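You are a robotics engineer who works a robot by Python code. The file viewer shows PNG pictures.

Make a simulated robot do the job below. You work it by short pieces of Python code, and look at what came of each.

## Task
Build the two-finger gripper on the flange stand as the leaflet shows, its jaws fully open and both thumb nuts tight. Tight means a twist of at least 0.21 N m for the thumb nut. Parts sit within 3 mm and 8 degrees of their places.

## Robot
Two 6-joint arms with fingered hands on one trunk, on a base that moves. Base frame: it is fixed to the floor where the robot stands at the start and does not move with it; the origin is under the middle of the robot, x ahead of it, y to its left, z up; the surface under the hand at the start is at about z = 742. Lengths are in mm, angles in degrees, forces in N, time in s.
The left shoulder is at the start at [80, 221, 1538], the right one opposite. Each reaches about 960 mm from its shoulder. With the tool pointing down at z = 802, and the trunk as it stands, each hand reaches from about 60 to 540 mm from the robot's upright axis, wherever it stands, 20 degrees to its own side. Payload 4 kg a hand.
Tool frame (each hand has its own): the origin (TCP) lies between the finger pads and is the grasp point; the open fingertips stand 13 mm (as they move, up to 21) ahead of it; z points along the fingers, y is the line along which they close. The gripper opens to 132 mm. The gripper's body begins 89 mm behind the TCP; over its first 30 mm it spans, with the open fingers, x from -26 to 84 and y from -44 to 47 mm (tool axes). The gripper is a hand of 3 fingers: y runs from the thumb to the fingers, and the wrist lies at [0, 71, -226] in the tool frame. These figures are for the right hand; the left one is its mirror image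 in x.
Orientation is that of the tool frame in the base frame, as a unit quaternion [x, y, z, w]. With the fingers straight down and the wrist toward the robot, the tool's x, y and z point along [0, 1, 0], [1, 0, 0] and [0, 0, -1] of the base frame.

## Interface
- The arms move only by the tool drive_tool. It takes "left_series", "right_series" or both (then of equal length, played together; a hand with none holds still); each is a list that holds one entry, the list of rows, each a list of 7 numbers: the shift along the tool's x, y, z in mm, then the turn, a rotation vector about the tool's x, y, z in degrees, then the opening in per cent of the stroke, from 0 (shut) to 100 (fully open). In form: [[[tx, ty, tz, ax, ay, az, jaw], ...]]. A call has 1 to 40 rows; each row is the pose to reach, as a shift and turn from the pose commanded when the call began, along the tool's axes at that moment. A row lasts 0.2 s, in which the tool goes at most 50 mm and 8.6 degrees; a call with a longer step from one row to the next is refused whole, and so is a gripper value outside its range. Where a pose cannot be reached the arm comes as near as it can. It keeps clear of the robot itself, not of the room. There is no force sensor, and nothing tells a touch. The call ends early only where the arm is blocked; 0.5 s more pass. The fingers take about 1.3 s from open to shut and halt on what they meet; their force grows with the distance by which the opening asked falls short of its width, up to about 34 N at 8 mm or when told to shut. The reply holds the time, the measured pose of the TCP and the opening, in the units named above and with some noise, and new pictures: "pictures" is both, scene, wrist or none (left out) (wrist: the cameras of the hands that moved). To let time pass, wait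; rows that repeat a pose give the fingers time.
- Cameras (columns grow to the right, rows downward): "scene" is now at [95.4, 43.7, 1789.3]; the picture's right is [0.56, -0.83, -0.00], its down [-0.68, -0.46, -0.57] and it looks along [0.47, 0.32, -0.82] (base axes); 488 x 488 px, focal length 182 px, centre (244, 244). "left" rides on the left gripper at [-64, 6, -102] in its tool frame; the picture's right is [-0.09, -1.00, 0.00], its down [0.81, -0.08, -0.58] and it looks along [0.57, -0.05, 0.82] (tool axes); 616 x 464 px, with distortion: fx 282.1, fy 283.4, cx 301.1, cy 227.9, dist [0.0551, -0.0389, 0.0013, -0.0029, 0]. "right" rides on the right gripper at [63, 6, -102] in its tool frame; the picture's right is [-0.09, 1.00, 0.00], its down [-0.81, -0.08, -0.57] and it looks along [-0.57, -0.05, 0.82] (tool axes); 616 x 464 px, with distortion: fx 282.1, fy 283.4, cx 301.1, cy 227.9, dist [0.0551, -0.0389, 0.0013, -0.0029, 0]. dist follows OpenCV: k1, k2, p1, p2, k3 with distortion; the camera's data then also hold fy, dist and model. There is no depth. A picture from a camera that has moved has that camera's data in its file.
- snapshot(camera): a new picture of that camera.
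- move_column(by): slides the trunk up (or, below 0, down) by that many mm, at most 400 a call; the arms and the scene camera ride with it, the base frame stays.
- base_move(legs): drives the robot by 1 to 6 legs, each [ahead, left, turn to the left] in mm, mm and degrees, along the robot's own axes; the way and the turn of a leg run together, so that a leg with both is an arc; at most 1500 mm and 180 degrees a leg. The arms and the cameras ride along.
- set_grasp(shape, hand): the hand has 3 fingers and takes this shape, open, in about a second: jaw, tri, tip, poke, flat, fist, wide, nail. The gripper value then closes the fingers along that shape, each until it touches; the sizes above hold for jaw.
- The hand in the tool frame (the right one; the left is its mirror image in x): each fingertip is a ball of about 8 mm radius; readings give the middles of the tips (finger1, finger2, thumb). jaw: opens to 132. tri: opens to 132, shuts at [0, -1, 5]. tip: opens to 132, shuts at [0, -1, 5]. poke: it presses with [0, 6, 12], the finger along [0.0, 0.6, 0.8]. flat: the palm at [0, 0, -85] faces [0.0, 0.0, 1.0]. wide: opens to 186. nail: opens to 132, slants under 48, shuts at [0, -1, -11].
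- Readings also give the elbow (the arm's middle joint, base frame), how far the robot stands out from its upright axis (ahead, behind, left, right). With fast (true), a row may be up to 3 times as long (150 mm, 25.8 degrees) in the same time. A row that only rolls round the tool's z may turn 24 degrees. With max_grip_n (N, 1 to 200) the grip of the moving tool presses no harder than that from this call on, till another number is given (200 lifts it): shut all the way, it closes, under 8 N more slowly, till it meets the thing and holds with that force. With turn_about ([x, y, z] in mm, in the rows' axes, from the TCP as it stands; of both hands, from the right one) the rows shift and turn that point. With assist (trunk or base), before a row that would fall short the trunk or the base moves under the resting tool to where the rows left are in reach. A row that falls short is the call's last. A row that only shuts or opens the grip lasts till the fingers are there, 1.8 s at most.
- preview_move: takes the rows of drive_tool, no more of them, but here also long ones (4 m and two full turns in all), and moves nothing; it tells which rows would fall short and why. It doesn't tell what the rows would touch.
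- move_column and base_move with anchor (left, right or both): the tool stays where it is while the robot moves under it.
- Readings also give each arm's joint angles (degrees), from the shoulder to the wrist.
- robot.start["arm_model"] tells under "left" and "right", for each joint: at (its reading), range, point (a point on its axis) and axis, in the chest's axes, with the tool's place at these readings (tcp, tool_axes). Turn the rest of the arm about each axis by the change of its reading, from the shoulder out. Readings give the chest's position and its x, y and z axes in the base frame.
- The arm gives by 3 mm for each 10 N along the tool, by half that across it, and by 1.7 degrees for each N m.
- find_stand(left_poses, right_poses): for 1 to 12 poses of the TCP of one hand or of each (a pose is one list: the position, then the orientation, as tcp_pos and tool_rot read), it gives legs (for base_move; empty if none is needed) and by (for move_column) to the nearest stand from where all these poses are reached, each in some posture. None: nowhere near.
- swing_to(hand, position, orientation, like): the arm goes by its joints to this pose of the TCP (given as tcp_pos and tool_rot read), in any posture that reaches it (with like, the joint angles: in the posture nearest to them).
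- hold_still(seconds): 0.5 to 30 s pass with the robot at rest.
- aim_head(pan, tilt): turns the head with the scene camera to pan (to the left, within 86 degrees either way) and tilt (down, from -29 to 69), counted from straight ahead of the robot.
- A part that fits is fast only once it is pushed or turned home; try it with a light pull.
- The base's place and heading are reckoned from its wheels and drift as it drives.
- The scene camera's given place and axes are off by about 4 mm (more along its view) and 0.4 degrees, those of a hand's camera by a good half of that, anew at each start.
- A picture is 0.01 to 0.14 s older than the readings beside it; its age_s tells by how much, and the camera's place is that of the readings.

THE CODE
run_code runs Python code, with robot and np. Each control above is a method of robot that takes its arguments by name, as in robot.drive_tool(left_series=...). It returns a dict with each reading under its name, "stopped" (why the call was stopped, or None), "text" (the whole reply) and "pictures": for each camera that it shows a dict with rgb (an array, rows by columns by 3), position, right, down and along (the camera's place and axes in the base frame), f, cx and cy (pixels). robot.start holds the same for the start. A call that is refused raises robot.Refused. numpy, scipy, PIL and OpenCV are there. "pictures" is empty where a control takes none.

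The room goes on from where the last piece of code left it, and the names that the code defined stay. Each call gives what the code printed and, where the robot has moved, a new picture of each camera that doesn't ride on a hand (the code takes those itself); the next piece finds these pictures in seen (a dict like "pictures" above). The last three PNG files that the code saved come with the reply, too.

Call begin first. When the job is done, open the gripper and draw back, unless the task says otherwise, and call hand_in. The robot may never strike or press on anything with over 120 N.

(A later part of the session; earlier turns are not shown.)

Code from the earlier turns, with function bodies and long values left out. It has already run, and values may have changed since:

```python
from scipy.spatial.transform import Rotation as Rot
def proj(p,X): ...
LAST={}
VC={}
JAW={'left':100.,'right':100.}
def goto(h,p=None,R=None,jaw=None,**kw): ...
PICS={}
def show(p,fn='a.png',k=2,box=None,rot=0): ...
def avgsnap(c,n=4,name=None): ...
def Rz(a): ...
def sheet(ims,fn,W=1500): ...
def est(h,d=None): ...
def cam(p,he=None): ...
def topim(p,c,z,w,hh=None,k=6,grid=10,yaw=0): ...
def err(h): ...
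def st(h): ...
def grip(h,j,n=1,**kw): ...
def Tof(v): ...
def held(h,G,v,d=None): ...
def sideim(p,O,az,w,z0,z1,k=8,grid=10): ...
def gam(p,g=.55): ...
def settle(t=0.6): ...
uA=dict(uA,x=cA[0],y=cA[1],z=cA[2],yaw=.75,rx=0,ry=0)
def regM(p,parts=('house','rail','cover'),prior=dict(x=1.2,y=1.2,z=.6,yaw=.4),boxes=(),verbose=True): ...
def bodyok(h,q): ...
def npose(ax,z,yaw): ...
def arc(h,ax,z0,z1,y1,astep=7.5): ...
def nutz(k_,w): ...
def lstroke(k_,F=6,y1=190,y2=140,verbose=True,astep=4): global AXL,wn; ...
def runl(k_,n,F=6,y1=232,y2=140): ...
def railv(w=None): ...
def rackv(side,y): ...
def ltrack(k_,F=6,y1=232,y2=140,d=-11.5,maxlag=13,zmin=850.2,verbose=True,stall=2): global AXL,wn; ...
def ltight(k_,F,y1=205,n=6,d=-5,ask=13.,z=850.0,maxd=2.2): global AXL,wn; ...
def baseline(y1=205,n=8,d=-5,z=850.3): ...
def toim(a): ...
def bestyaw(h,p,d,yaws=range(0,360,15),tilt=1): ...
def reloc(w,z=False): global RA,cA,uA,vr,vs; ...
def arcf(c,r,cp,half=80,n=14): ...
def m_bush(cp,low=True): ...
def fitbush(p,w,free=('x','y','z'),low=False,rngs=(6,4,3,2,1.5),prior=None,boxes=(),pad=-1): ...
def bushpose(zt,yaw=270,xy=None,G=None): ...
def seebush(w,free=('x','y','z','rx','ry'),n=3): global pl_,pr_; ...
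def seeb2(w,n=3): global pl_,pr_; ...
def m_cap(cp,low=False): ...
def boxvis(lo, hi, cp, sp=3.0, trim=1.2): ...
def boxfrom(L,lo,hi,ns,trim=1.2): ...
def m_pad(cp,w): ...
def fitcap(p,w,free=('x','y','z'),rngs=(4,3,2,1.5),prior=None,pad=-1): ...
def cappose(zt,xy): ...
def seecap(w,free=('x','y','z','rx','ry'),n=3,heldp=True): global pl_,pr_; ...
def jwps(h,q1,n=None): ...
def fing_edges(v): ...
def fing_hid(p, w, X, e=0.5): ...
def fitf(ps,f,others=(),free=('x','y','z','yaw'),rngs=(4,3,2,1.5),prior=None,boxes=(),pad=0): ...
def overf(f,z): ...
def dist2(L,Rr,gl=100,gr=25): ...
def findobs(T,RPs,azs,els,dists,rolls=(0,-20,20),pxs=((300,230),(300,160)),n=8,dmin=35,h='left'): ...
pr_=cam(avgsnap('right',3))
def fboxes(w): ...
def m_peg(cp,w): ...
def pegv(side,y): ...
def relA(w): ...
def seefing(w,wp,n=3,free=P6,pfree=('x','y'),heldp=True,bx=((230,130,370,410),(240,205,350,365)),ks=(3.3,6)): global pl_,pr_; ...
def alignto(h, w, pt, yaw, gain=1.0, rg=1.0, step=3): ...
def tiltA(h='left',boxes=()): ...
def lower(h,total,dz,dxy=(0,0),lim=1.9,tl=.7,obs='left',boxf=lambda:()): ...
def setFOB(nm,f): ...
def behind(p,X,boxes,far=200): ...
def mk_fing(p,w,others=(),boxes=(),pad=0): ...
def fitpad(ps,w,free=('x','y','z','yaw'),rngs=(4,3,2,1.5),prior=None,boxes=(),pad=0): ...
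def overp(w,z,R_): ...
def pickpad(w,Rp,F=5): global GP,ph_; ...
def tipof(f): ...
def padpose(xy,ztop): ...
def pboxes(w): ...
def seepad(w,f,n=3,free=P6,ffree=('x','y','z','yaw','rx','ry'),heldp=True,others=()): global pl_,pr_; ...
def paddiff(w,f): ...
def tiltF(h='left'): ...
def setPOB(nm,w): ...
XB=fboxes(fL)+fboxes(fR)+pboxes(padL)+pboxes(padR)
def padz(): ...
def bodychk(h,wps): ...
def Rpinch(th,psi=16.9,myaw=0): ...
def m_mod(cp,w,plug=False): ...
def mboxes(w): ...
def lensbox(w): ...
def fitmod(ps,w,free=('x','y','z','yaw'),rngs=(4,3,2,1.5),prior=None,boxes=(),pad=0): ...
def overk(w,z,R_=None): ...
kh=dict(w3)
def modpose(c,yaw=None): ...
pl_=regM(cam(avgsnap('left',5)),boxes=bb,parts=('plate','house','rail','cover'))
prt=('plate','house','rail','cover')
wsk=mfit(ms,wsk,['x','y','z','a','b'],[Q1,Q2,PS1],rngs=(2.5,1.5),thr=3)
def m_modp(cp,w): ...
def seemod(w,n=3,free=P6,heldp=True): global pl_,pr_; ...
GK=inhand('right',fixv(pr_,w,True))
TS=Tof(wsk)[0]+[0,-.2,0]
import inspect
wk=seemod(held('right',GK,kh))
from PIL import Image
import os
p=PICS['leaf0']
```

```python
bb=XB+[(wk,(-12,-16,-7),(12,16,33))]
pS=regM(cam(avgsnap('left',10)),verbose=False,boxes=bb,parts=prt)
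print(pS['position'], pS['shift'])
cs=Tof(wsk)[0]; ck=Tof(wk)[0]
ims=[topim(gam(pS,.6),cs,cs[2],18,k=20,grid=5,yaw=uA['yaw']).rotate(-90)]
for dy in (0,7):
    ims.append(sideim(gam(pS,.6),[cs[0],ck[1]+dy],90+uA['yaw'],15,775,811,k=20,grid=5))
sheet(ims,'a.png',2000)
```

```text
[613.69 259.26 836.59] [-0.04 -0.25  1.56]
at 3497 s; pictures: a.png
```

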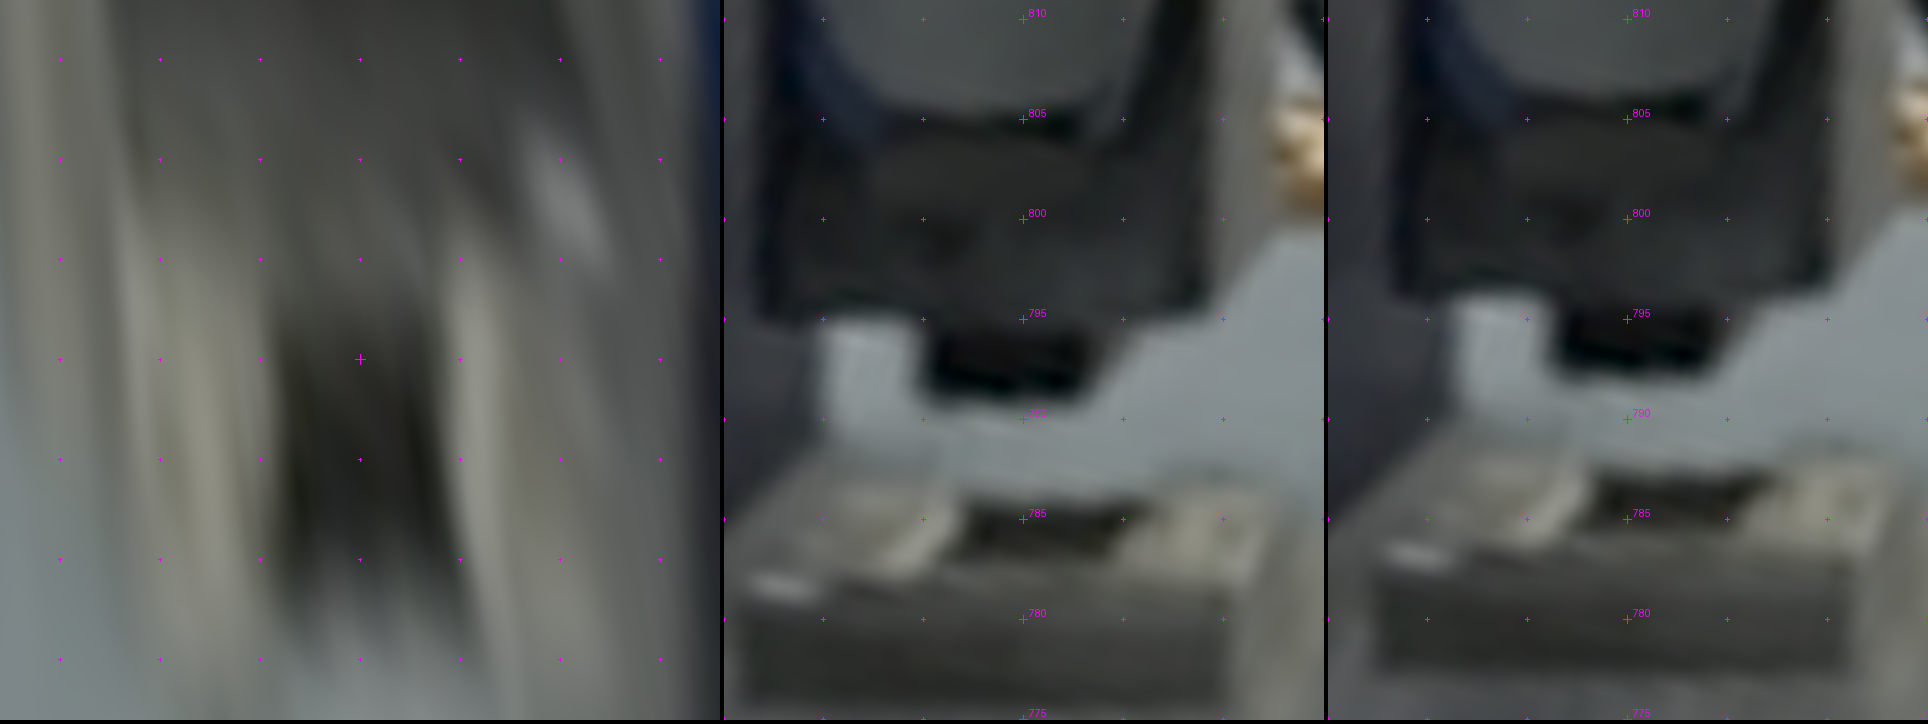

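```python
pRr=regM(cam(avgsnap('right',10)),verbose=False,boxes=bb,parts=prt)
print(pRr['position'], pRr['shift'])
ims=[topim(gam(pRr,.6),cs,z,22,k=20,grid=5,yaw=uA['yaw']) for z in (783.2,)]
ims.append(sideim(gam(pRr,.6),[ck[0]-11,cs[1]],180+uA['yaw'],22,785,829,k=20,grid=5))
sheet(ims,'a.png',2000)
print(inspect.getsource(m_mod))
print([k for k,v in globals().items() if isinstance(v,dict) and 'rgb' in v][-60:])
```

```text
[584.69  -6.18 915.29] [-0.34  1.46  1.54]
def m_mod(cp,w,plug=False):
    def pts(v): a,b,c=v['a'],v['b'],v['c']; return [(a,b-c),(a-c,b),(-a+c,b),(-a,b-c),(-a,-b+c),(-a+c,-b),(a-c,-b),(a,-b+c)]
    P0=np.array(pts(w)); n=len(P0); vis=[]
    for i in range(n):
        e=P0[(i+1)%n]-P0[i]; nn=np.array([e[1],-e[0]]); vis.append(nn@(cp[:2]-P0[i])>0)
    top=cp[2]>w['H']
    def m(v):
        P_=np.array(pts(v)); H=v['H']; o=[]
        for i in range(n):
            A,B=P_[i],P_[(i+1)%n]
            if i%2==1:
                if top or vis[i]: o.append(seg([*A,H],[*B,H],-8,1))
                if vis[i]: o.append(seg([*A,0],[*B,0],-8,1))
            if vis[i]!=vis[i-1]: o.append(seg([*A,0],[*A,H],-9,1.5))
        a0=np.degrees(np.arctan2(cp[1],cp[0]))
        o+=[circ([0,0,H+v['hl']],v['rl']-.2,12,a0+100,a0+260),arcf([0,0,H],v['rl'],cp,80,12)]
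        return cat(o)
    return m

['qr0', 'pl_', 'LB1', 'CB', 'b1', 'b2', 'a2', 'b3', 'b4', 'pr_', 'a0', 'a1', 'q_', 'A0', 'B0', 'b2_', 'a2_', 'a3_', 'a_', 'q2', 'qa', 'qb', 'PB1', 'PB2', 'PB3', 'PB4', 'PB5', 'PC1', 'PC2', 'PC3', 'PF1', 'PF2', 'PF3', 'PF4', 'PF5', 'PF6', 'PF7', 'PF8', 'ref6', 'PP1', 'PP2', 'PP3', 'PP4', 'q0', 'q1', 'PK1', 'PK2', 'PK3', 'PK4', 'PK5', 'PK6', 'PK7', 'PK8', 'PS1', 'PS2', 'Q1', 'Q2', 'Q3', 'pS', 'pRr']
at 3497 s; pictures: a.png
```

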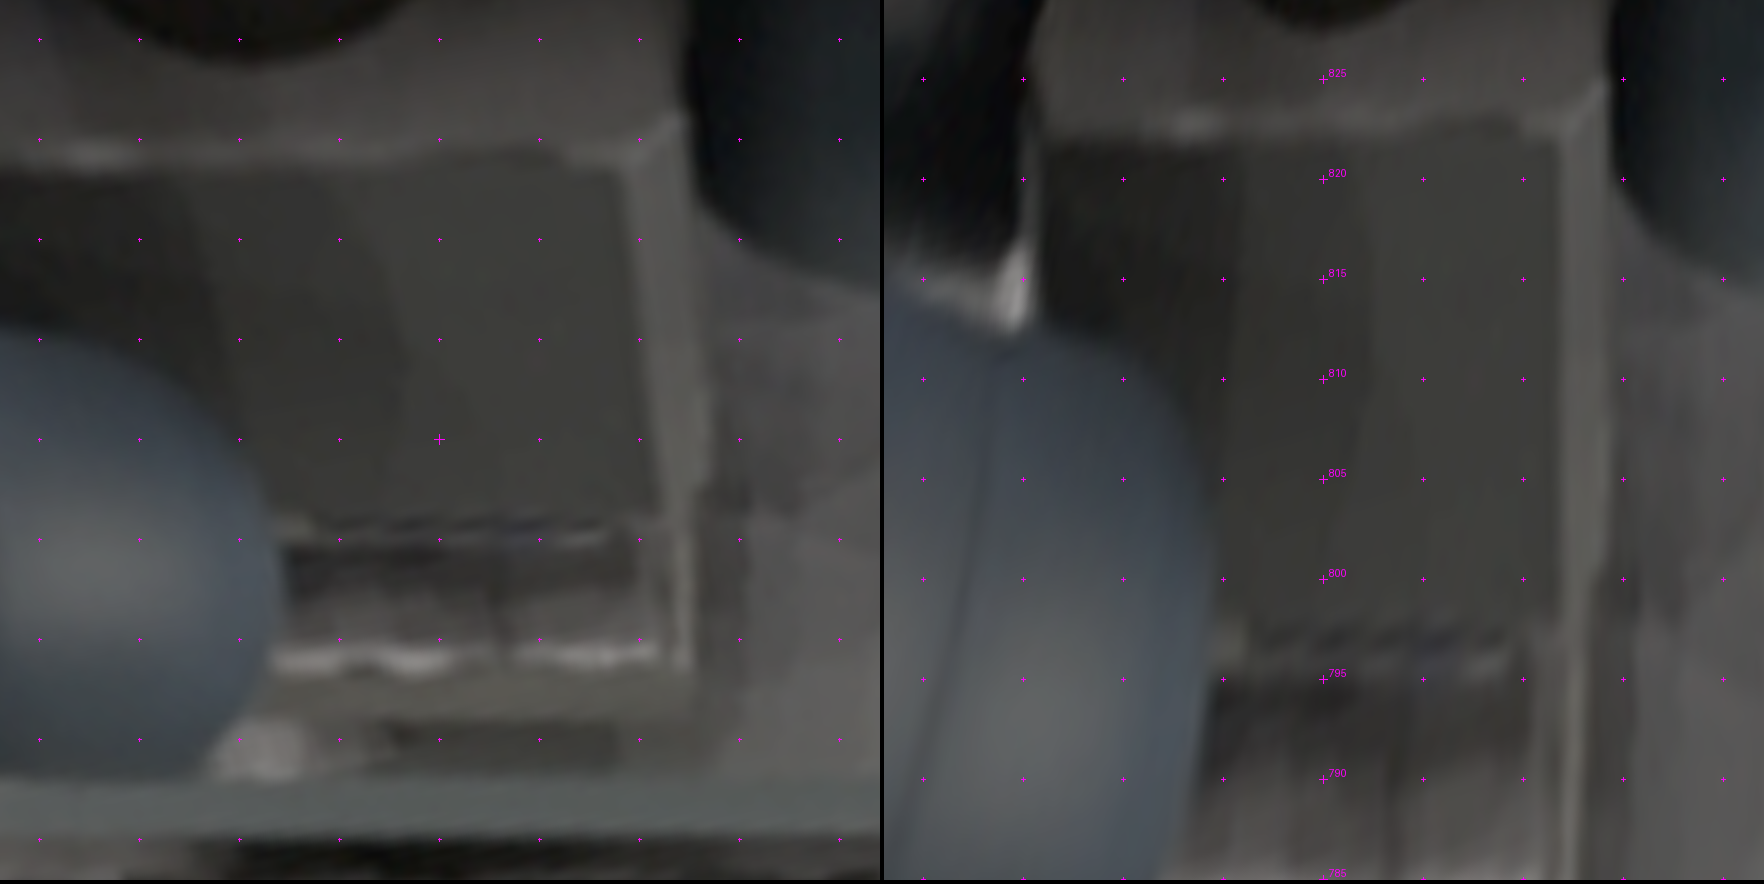

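```python
for n in ['PS1','PS2','Q1','Q2','Q3','PK1','PK2','PK3','PK4','PK5','PK6','PK7','PK8']:
    q=globals()[n]; print(n,np.round(q['position']))
ims=[]
for n in ['PS1','PS2']:
    q=globals()[n]
    ims.append(topim(gam(q,.7),cs,783.6,20,k=22,grid=5,yaw=uA['yaw']))
sheet(ims,'a.png',2000)
```

```text
PS1 [614. 259. 836.]
PS2 [561.  -5. 964.]
Q1 [ 594. -168.  934.]
Q2 [ 631. -170.  898.]
Q3 [614. 259. 836.]
PK1 [ 759. -447.  950.]
PK2 [ 592. -525.  812.]
PK3 [ 626. -436.  918.]
PK4 [ 608. -432.  892.]
PK5 [ 626. -433.  884.]
PK6 [ 625. -433.  866.]
PK7 [ 624. -432.  866.]
PK8 [ 625. -432.  868.]
at 3497 s; pictures: a.png
```

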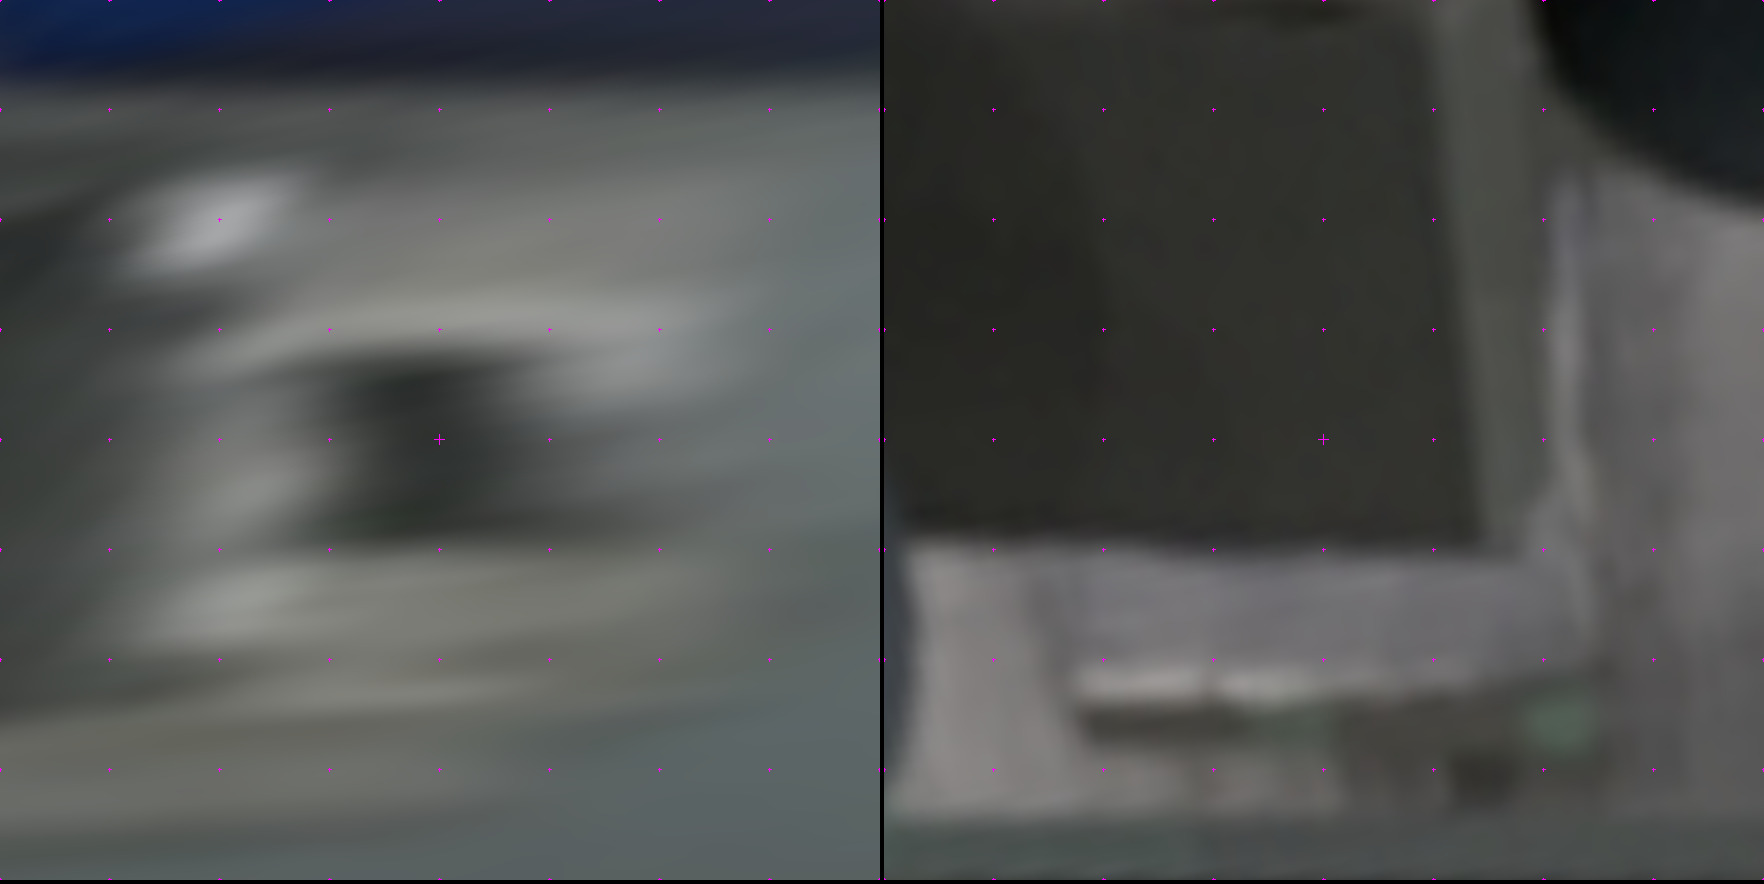

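```python
ims=[]
for n in ['Q1','Q2']:
    q=globals()[n]
    ims.append(topim(gam(q,.8),cs,783.6,20,k=16,grid=5,yaw=uA['yaw']))
for n,q in list(globals().items()):
    if isinstance(q,dict) and 'rgb' in q and 'position' in q and n[0] in 'PQrqab' and n not in('Q1','Q2'):
        P=np.array(q['position']); d=P-cs
        try:
            uv=proj(q,cs)
        except Exception as e: continue
        if np.linalg.norm(d)<230 and d[2]>60 and 0<uv[0]<616 and 0<uv[1]<464 and P[0]<690: print(n,P.round(),np.round(uv))
sheet(ims,'a.png',2000)
```

```text
q [ 631. -170.  898.] [437. 332.]
qr0 [525. -80. 908.] [339. 112.]
b1 [559. 181. 875.] [243. 181.]
b2 [559. 180. 875.] [246. 180.]
b2_ [552. 160. 923.] [254. 184.]
PP2 [ 634. -170.  898.] [439. 331.]
PS2 [561.  -5. 964.] [293. 189.]
at 3497 s; pictures: a.png
```

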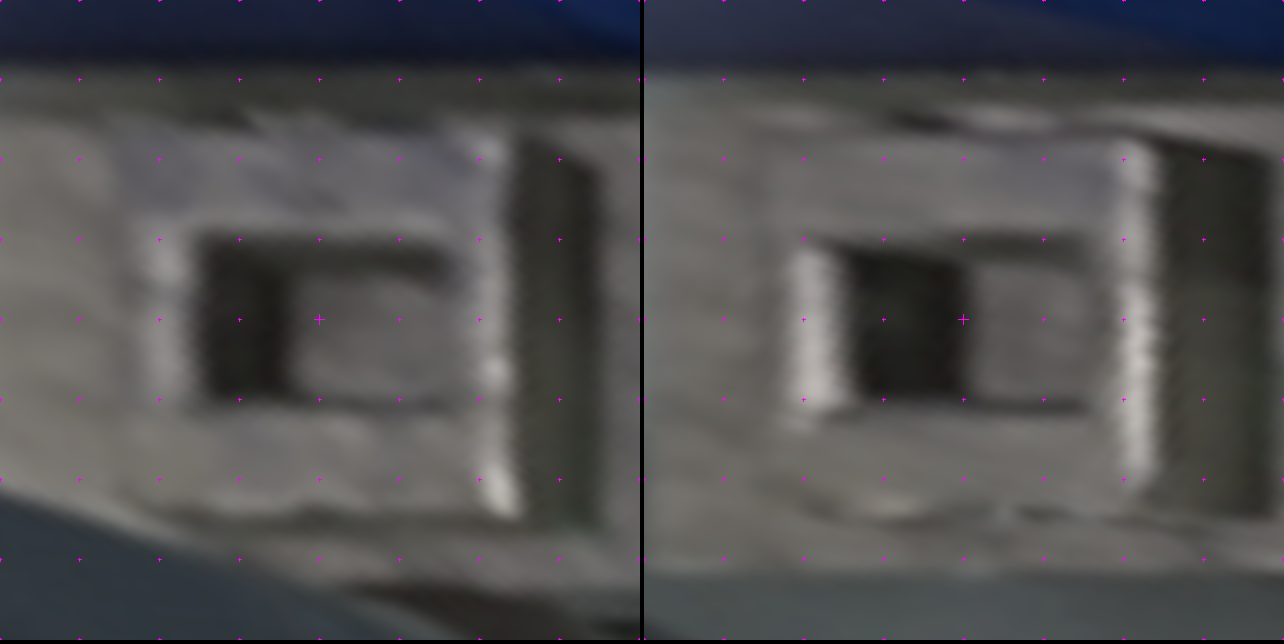

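```python
tgt=cs+[-.35,-.1,0]
alignto('right',wk,tgt+[0,0,9],uA['yaw'])
st('right')
wk=seemod(held('right',GK,kh),n=4)
```

```text
right p [650.     6.68 812.48] err [1.35 0.32 0.08] [-0.03 -0.07  0.13] gap 24.5 q [ -71  -10    0   79  -22 -101  -33]
{'x': 655.03, 'y': 9.62, 'z': 792.0, 'yaw': -1.42, 'rx': -0.08, 'ry': 0.01} [(40, 0.29, 0.7), (25, 0.3, 0.72)]
bottom - boss [-0.49 -2.19  8.84] plug tip [-0.49 -2.2   3.84] ang -0.77 -0.08 0.01 shifts [-1.   0.1  1. ] [ 0.  -0.3  1.5]
at 3498 s; pictures: scene, a.png
```

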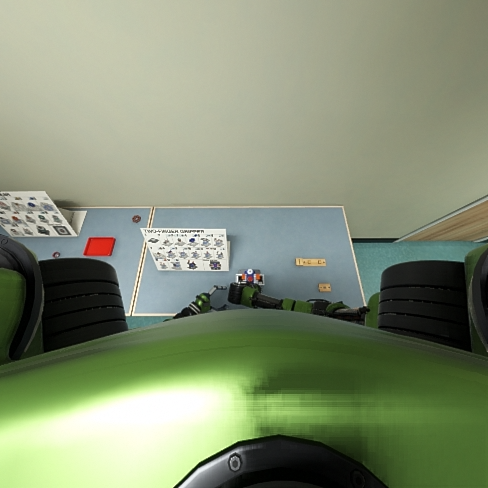

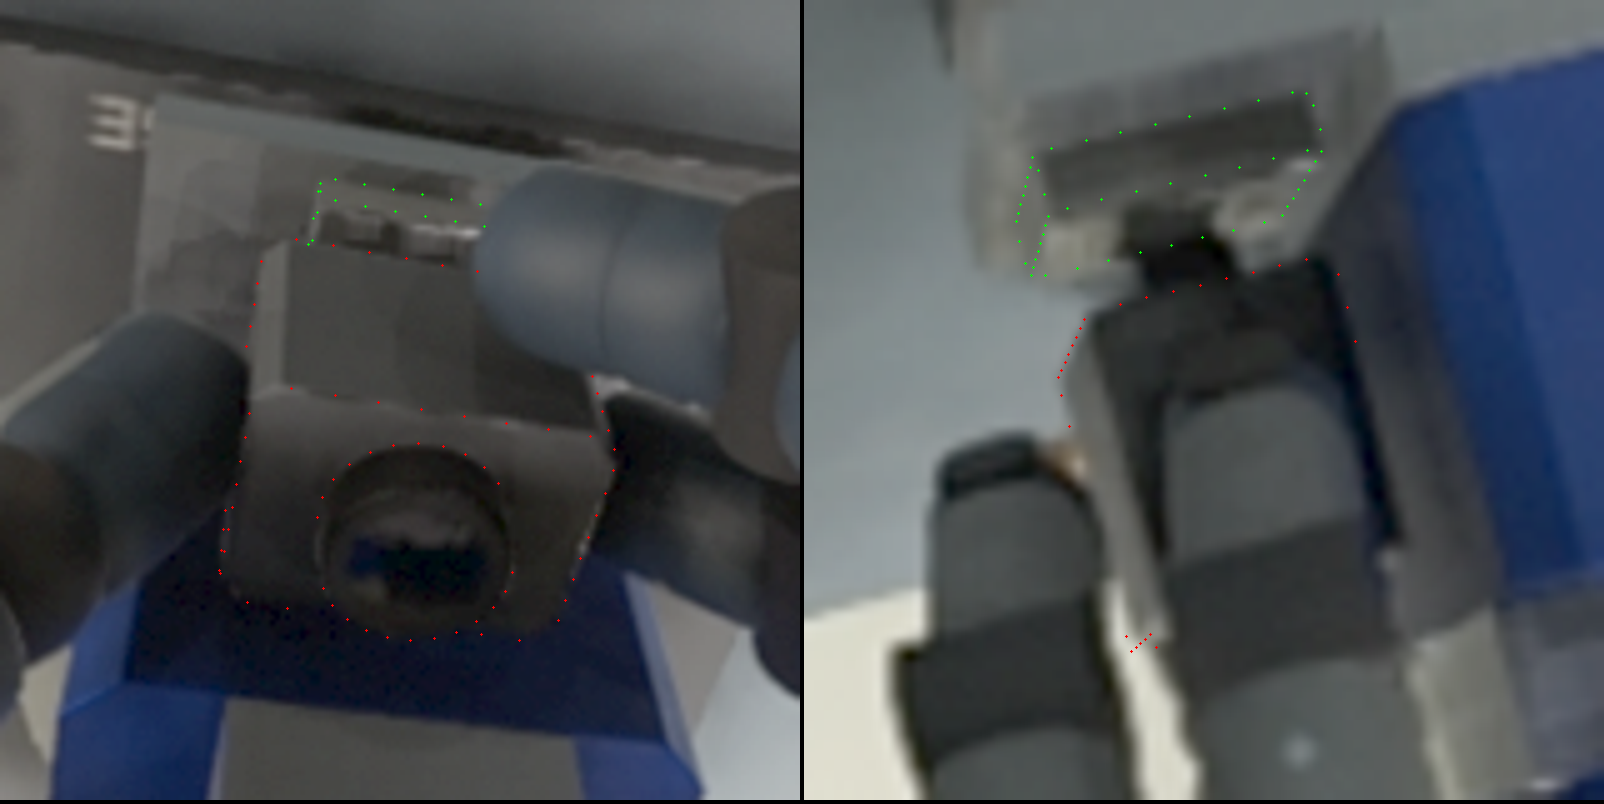

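```python
alignto('right',wk,tgt+[0,0,7.8],uA['yaw'],gain=.6,rg=.5,step=1)
st('right')
wk=seemod(held('right',GK,kh),n=4)
```

```text
right p [649.16   7.15 810.45] err [ 0.42 -0.41 -0.91] [-0.31 -0.    0.23] gap 24.5 q [ -71  -10    0   78  -22 -100  -33]
{'x': 654.71, 'y': 11.78, 'z': 790.5, 'yaw': -0.35, 'rx': -0.32, 'ry': 0.09} [(42, 0.23, 0.76), (29, 0.17, 0.72)]
bottom - boss [-0.8  -0.03  7.33] plug tip [-0.81 -0.06  2.33] ang 0.3 -0.32 0.09 shifts [-0.4  1.7  1.6] [ 0.  -0.3  1.5]
at 3499 s; pictures: scene, a.png
```

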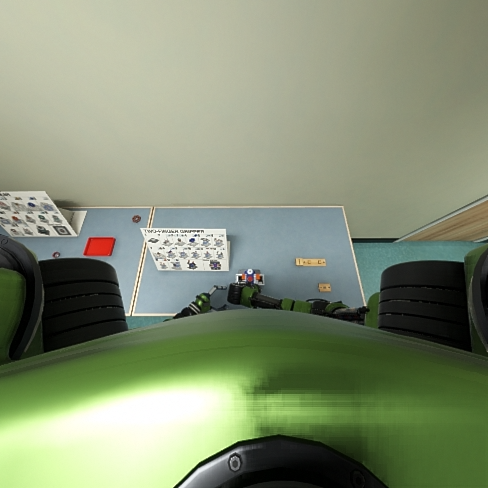

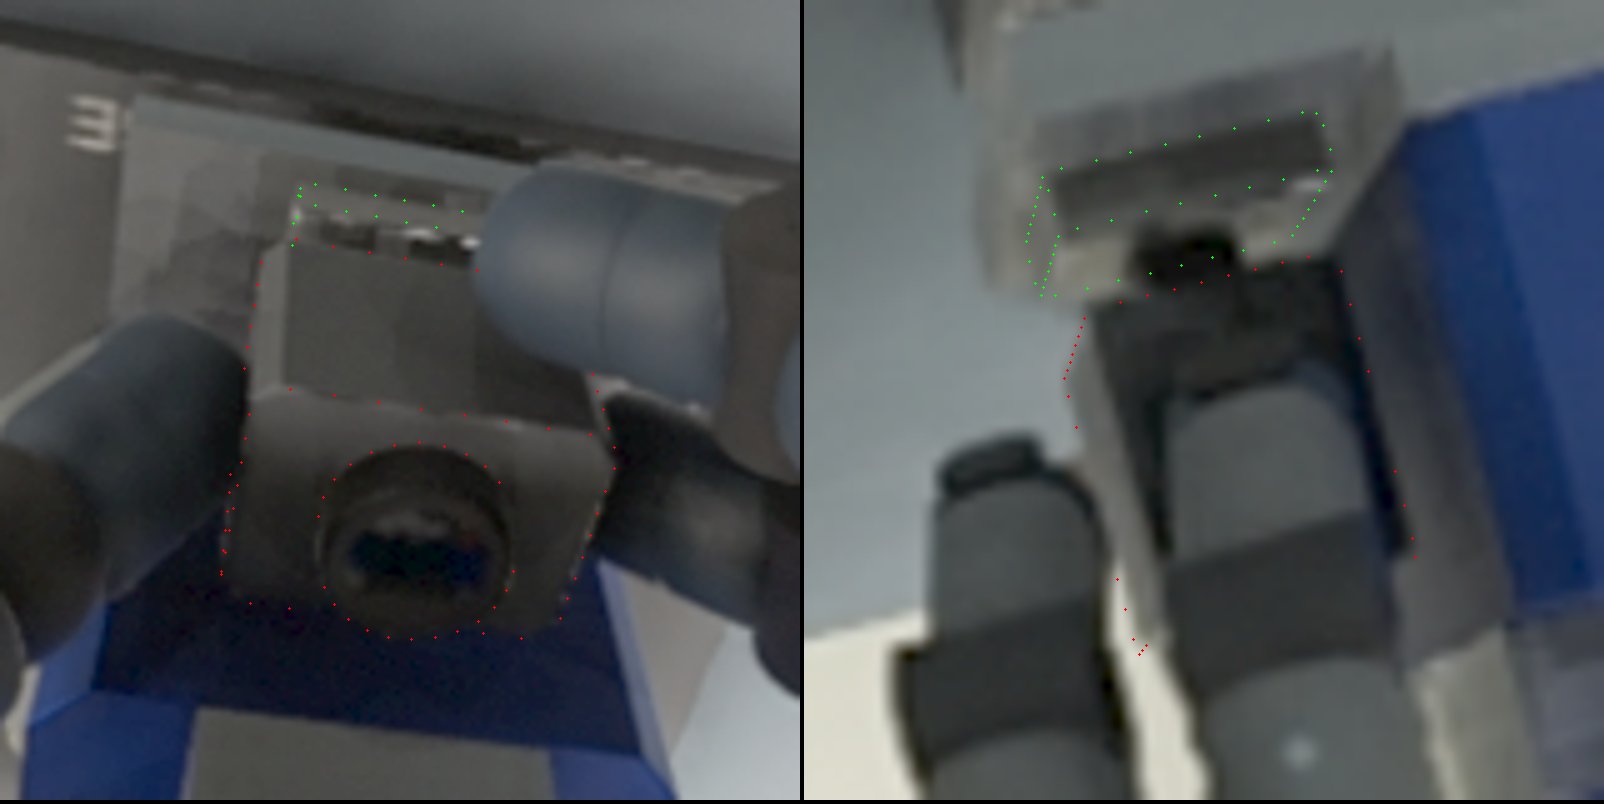

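```python
def stepk(d,dyaw=0,n=2,dry=0):
    global wk
    p,R=VC['right']; c=Tof(held('right',GK,kh))[0]+(p-est('right')[0]); dR=Rz(dyaw)@Rot.from_euler('y',dry,degrees=True).as_matrix()
    goto('right',c+np.array(d,float)+dR@(p-c),dR@R,s=False,quiet=True,step=1.,astep=1.5); settle(.5)
    e,a=err('right'); print('err',e.round(1),a.round(1),LAST['right_finger_gap'],'tiltA',tiltA('left',XB+[(wk,(-12,-16,-7),(12,16,33))]).round(2))
    wk=seemod(held('right',GK,kh),n=n); return (Tof(wk)[0]-cs)[2],e
print(tiltA('left',XB+[(wk,(-12,-16,-7),(12,16,33))]).round(2))
for d in [(.3,0,-1),(0,0,-1),(0,0,-1),(0,0,-1)]:
    hz,e=stepk(d)
    if e[2]>.9: break
```

```text
[ 0.07 -0.21]
err [ 0.8  0.4 -0.1] [-0.2 -0.   0.2] 24.5 tiltA [ 0.08 -0.2 ]
{'x': 655.05, 'y': 11.57, 'z': 790.06, 'yaw': -0.12, 'rx': -0.31, 'ry': 0.2} [(39, 0.25, 0.74), (23, 0.17, 0.78)]
bottom - boss [-0.46 -0.24  6.9 ] plug tip [-0.48 -0.27  1.9 ] ang 0.54 -0.31 0.2 shifts [-0.8  0.8  1.5] [-0.  -0.3  1.5]
err [ 1.   0.  -0.7] [-0.2  0.   0.2] 24.5 tiltA [ 0.08 -0.22]
{'x': 655.56, 'y': 11.63, 'z': 788.75, 'yaw': -0.08, 'rx': -0.22, 'ry': 0.12} [(38, 0.22, 0.79), (25, 0.19, 0.8)]
bottom - boss [ 0.05 -0.19  5.58] plug tip [ 0.04 -0.21  0.58] ang 0.58 -0.22 0.12 shifts [-0.4  1.2  1.6] [-0.4 -0.1  1. ]
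err [1.  0.  0.3] [-0.2  0.   0.2] 24.5 tiltA [ 0.05 -0.17]
{'x': 655.59, 'y': 11.58, 'z': 788.74, 'yaw': -0.38, 'rx': -0.35, 'ry': -0.04} [(38, 0.24, 0.84), (26, 0.18, 0.81)]
bottom - boss [ 0.08 -0.24  5.58] plug tip [ 0.08 -0.27  0.58] ang 0.27 -0.35 -0.04 shifts [-0.4  1.2  1.6] [-0.  -0.3  1.5]
err [0.1 0.3 0.2] [-0.3  0.   0.2] 21.5 tiltA [ 0.1  -0.31]
{'x': 655.16, 'y': 11.86, 'z': 787.52, 'yaw': -0.43, 'rx': -1.91, 'ry': -1.33} [(33, 0.24, 0.85), (28, 0.18, 0.82)]
bottom - boss [-0.35  0.04  4.36] plug tip [-0.24 -0.13 -0.64] ang 0.22 -1.91 -1.33 shifts [-0.2  1.3  1.7] [-0.5  0.1  1.2]
at 3503 s; pictures: scene, a.png
```

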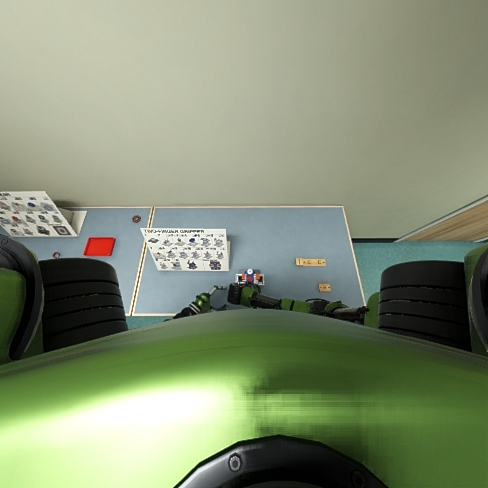

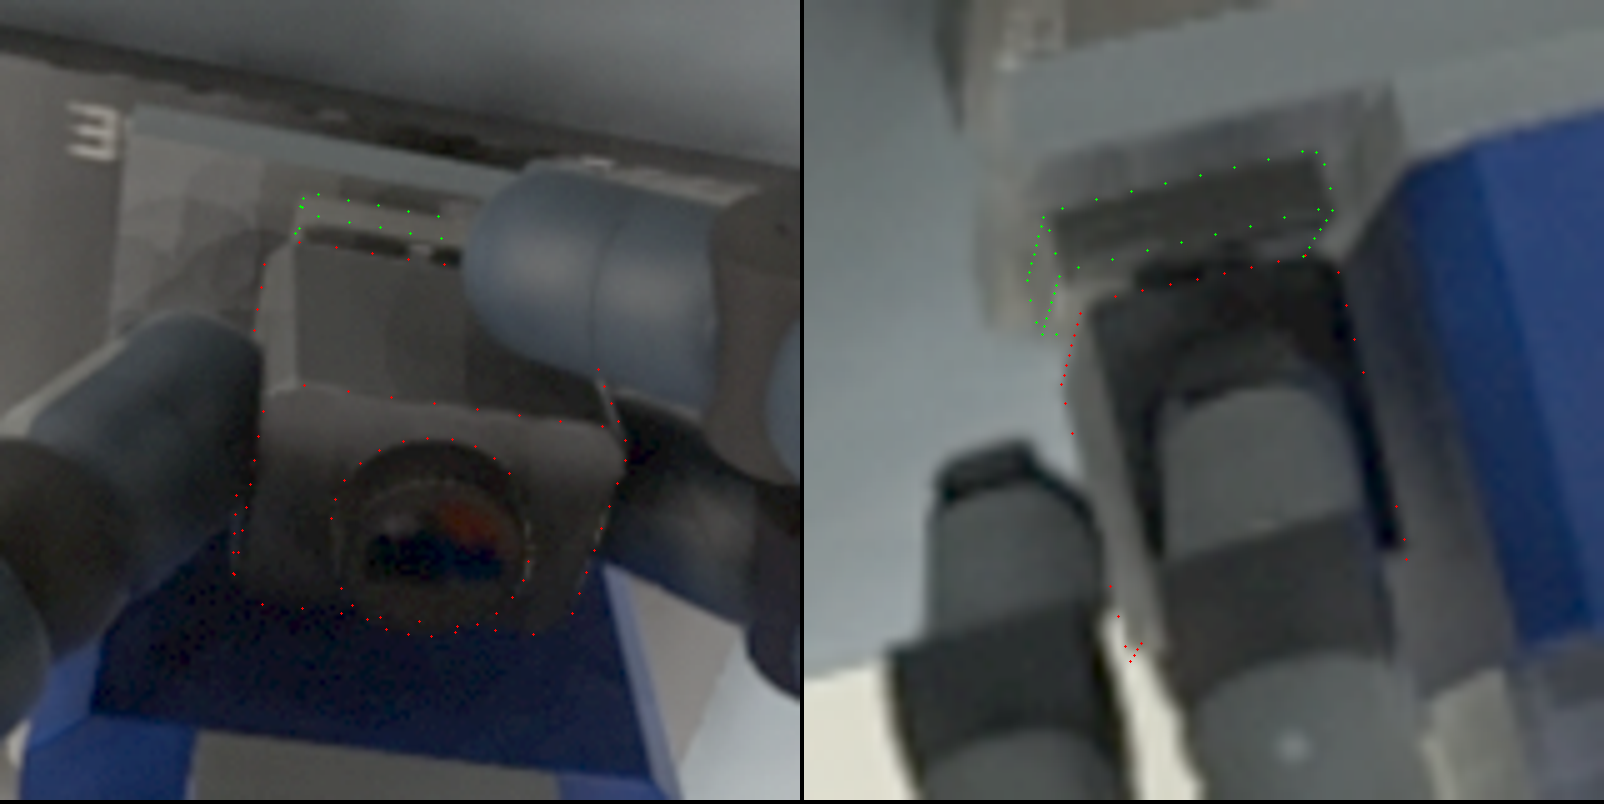

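```python
print(np.array(LAST['right_fingertips']))
hz,e=stepk((.4,-.5,-1),n=3)
print(np.array(LAST['right_fingertips']))
```

```text
[[ 12.2  13.7   3.6]
 [-12.3  20.1   6.1]
 [ -0.3 -17.2   2.7]]
err [0.4 0.6 0.2] [-0.3 -0.   0.2] 21.2 tiltA [ 0.11 -0.28]
{'x': 655.36, 'y': 11.86, 'z': 785.38, 'yaw': 0.14, 'rx': -2.11, 'ry': 0.06} [(36, 0.21, 0.81), (28, 0.34, 0.68)]
bottom - boss [-0.15  0.05  2.22] plug tip [-0.15 -0.14 -2.78] ang 0.8 -2.11 0.06 shifts [-0.6  1.3  1.5] [-0.5  0.1  1.2]
[[ 12.2  13.7   3.6]
 [-12.3  20.1   6.1]
 [ -0.3 -17.2   2.7]]
at 3504 s; pictures: scene, a.png
```

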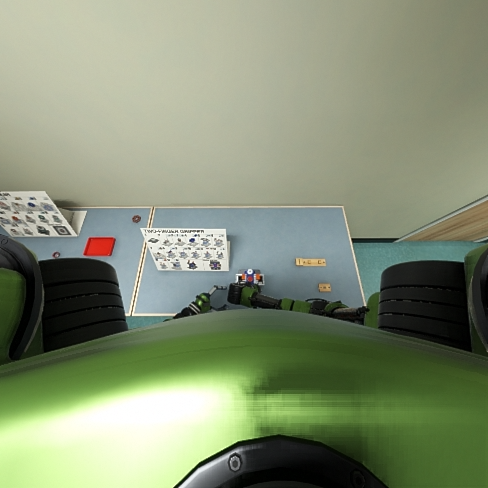

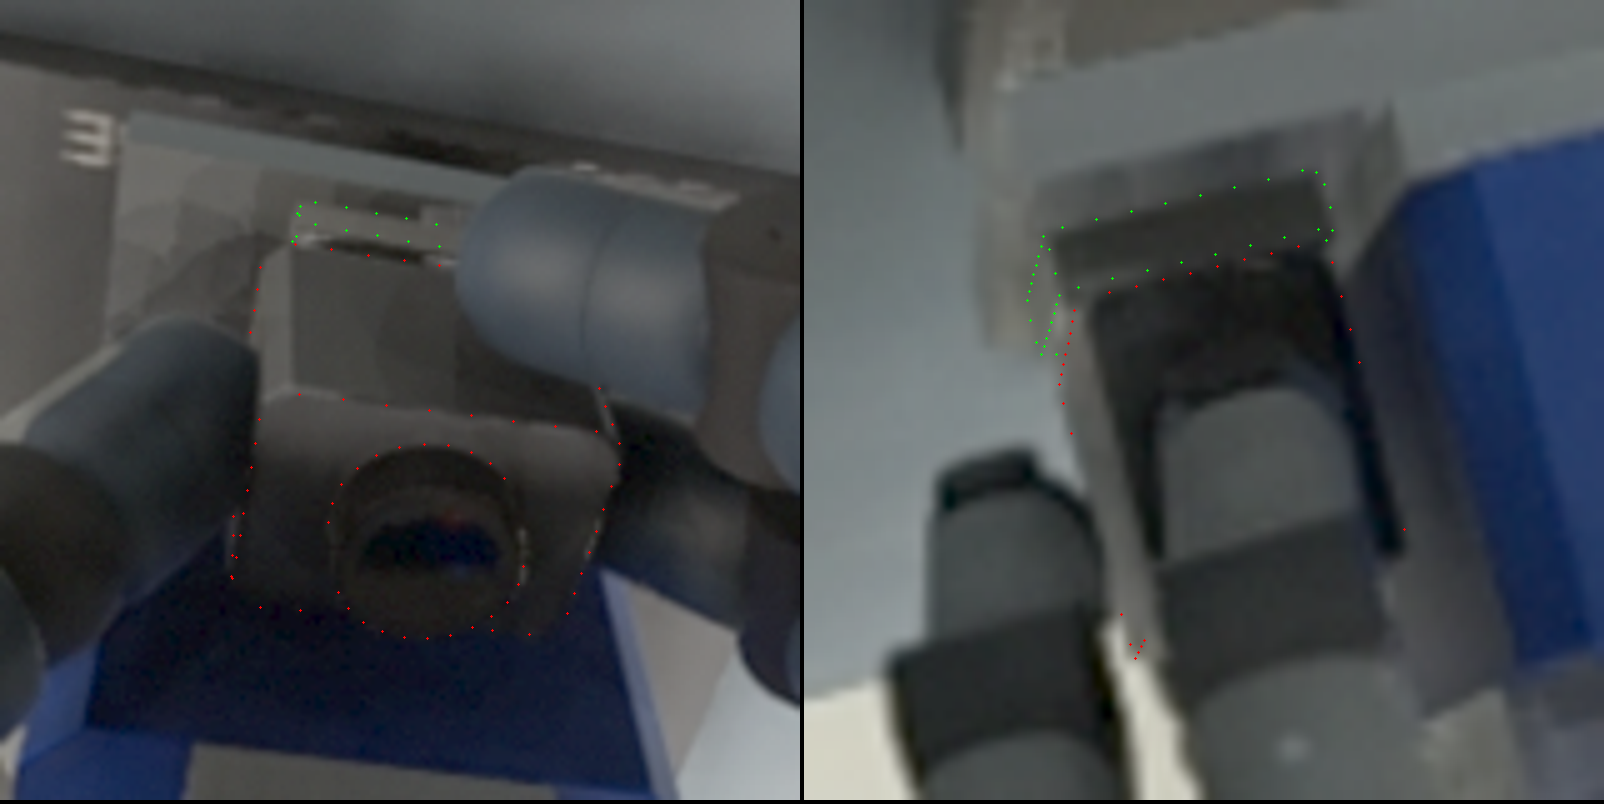

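```python
for d in [(0,-.4,-1),(0,-.2,-1)]:
    hz,e=stepk(d,n=3)
    if e[2]>1.1: break
```

```text
err [1.  1.3 0. ] [-0.2 -0.1  0.1] 21.3 tiltA [ 0.06 -0.3 ]
{'x': 655.54, 'y': 11.45, 'z': 784.79, 'yaw': -1.9, 'rx': -1.45, 'ry': -0.22} [(38, 0.27, 0.68), (29, 0.21, 0.83)]
bottom - boss [ 0.03 -0.36  1.63] plug tip [ 0.04 -0.49 -3.37] ang -1.24 -1.45 -0.22 shifts [-1.   0.8  1.4] [-0.5  0.1  1.2]
err [1.1 1.4 0.4] [-0.1 -0.   0.2] 21.3 tiltA [ 0.07 -0.21]
{'x': 655.7, 'y': 11.25, 'z': 784.68, 'yaw': -1.09, 'rx': -1.03, 'ry': -0.22} [(35, 0.25, 0.8), (28, 0.2, 0.79)]
bottom - boss [ 0.18 -0.56  1.52] plug tip [ 0.2  -0.65 -3.48] ang -0.43 -1.03 -0.22 shifts [-0.9  0.5  1.8] [-0.5  0.1  1.2]
at 3506 s; pictures: scene, a.png
```

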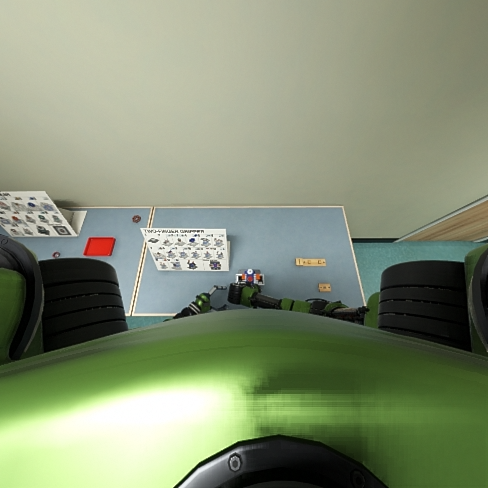

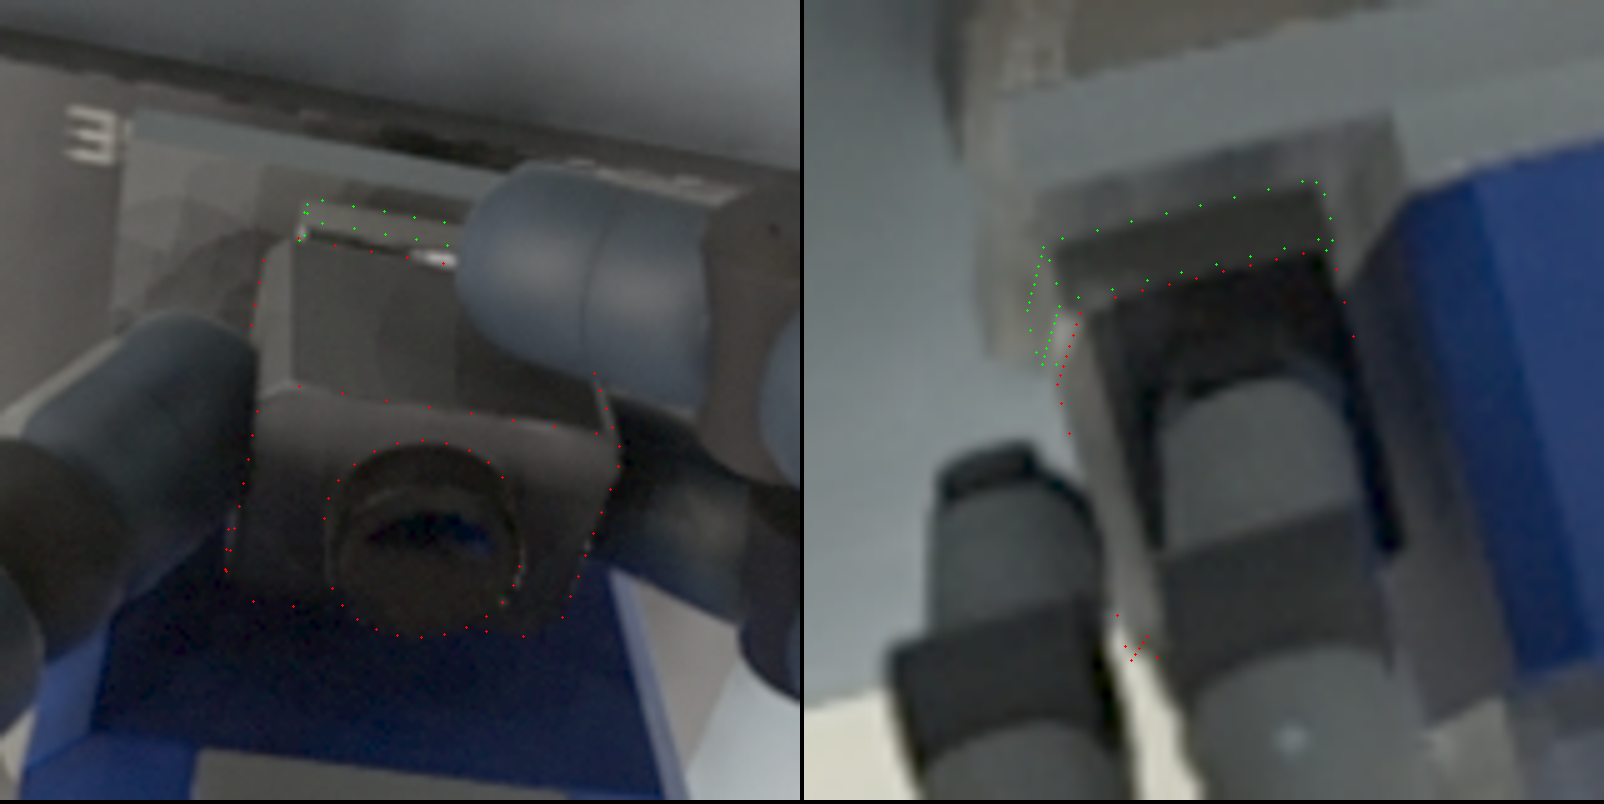

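```python
for d in [(-.2,0,-.8),(0,0,-.8)]:
    hz,e=stepk(d,n=3)
    if e[2]>1.3: break
```

```text
err [0.8 0.9 0.8] [-0.2 -0.   0.2] 20.8 tiltA [ 0.09 -0.28]
{'x': 655.46, 'y': 11.23, 'z': 784.45, 'yaw': -0.94, 'rx': 0.25, 'ry': 0.09} [(40, 0.32, 0.75), (28, 0.22, 0.82)]
bottom - boss [-0.06 -0.59  1.29] plug tip [-0.06 -0.57 -3.71] ang -0.29 0.25 0.09 shifts [-0.5  0.4  1.3] [-0.6  0.4  1.2]
err [ 0.8 -0.   1.1] [-0.2 -0.   0.1] 21.1 tiltA [ 0.09 -0.2 ]
{'x': 655.56, 'y': 11.54, 'z': 784.43, 'yaw': -0.64, 'rx': 0.06, 'ry': -0.05} [(38, 0.22, 0.84), (32, 0.17, 0.91)]
bottom - boss [ 0.04 -0.28  1.26] plug tip [ 0.05 -0.27 -3.74] ang 0.01 0.06 -0.05 shifts [-0.3  1.5  1.4] [-0.5  0.   1. ]
at 3509 s; pictures: scene, a.png
```

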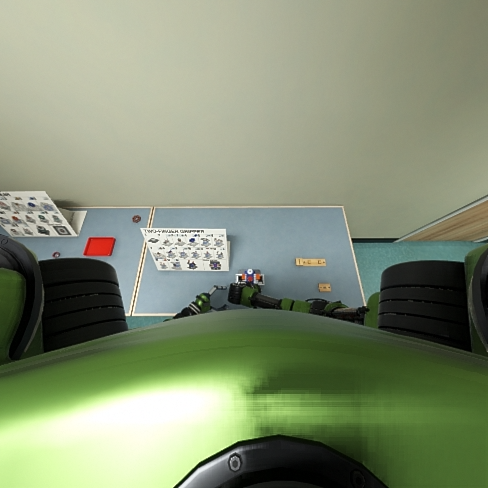

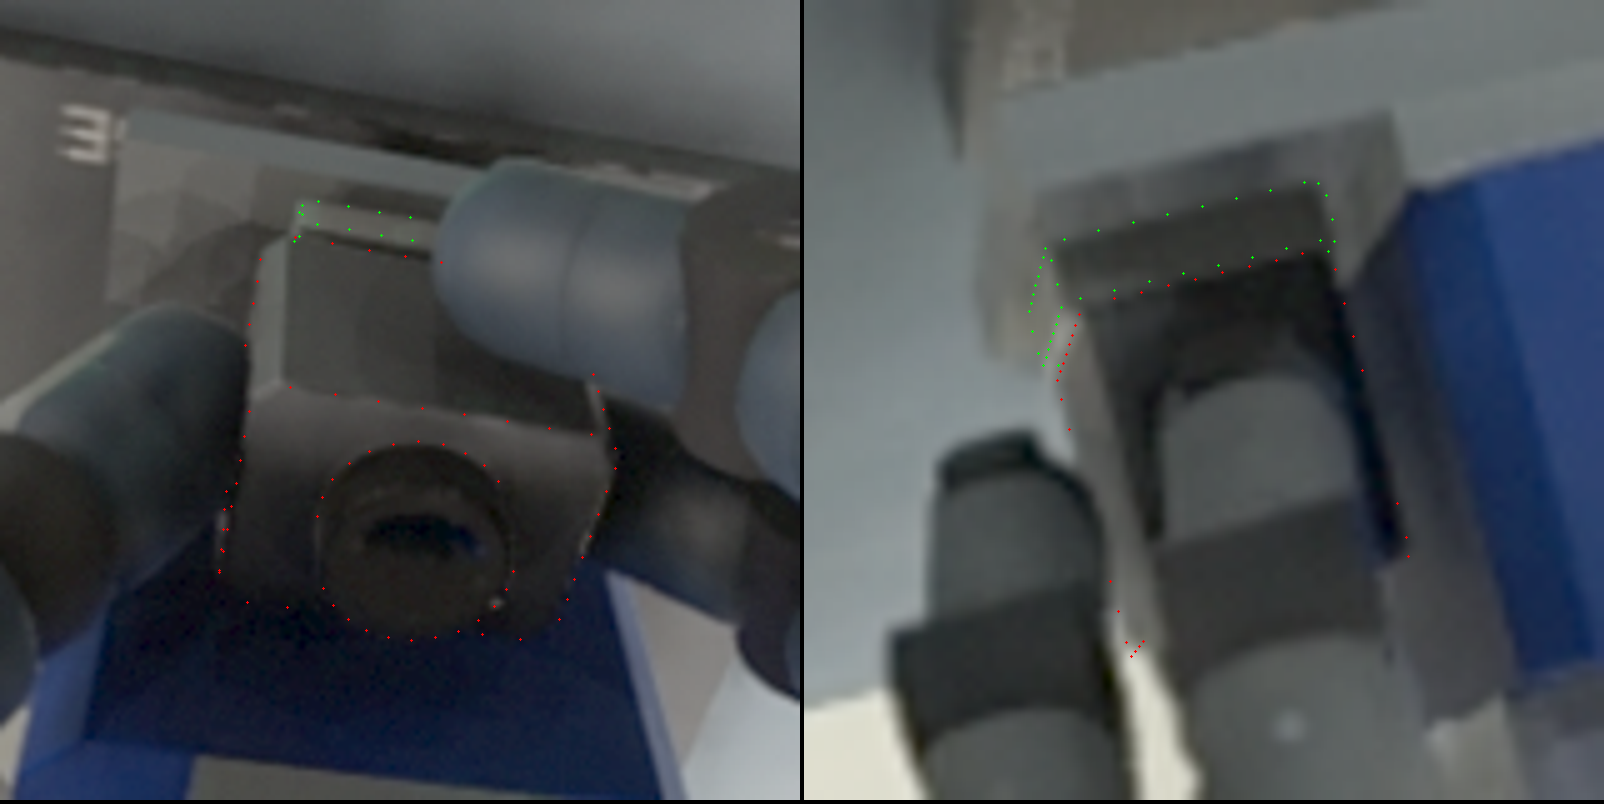

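```python
wmod=dict(wk)
p,R=VC['right']; goto('right',p+[0,0,.8],R,s=False,quiet=True,step=1.); settle(.5); st('right')
print(JAW['right'])
for j in (19,23,27,30.3):
    print(grip('right',j,n=2)[0])
settle(.6); st('right'); print(np.array(LAST['right_fingertips']))
wk=seemod(wmod,n=4,heldp=False)
```

```text
right p [650.15   7.02 804.28] err [0.91 0.56 0.72] [-0.12  0.01  0.22] gap 21.3 q [-71 -10   0  77 -22 -99 -33]
15.15151515151515
24.5
31.2
33.6
38.4
right p [649.62   5.91 803.39] err [ 0.38 -0.55 -0.17] [-0.29  0.02  0.24] gap 38.4 q [-71 -10   0  76 -22 -99 -33]
[[ 12.   28.1   5.5]
 [-12.1  28.5   5.5]
 [  0.6 -28.8   4.6]]
{'x': 655.57, 'y': 11.17, 'z': 784.35, 'yaw': -1.52, 'rx': 0.08, 'ry': 0.05} [(57, 0.31, 0.68), (34, 0.15, 0.88)]
bottom - boss [ 0.06 -0.65  1.19] plug tip [ 0.06 -0.64 -3.81] ang -0.87 0.08 0.05 shifts [-0.4  1.3  1.5] [-0.  -0.2  1.5]
at 3514 s; pictures: scene, a.png
```

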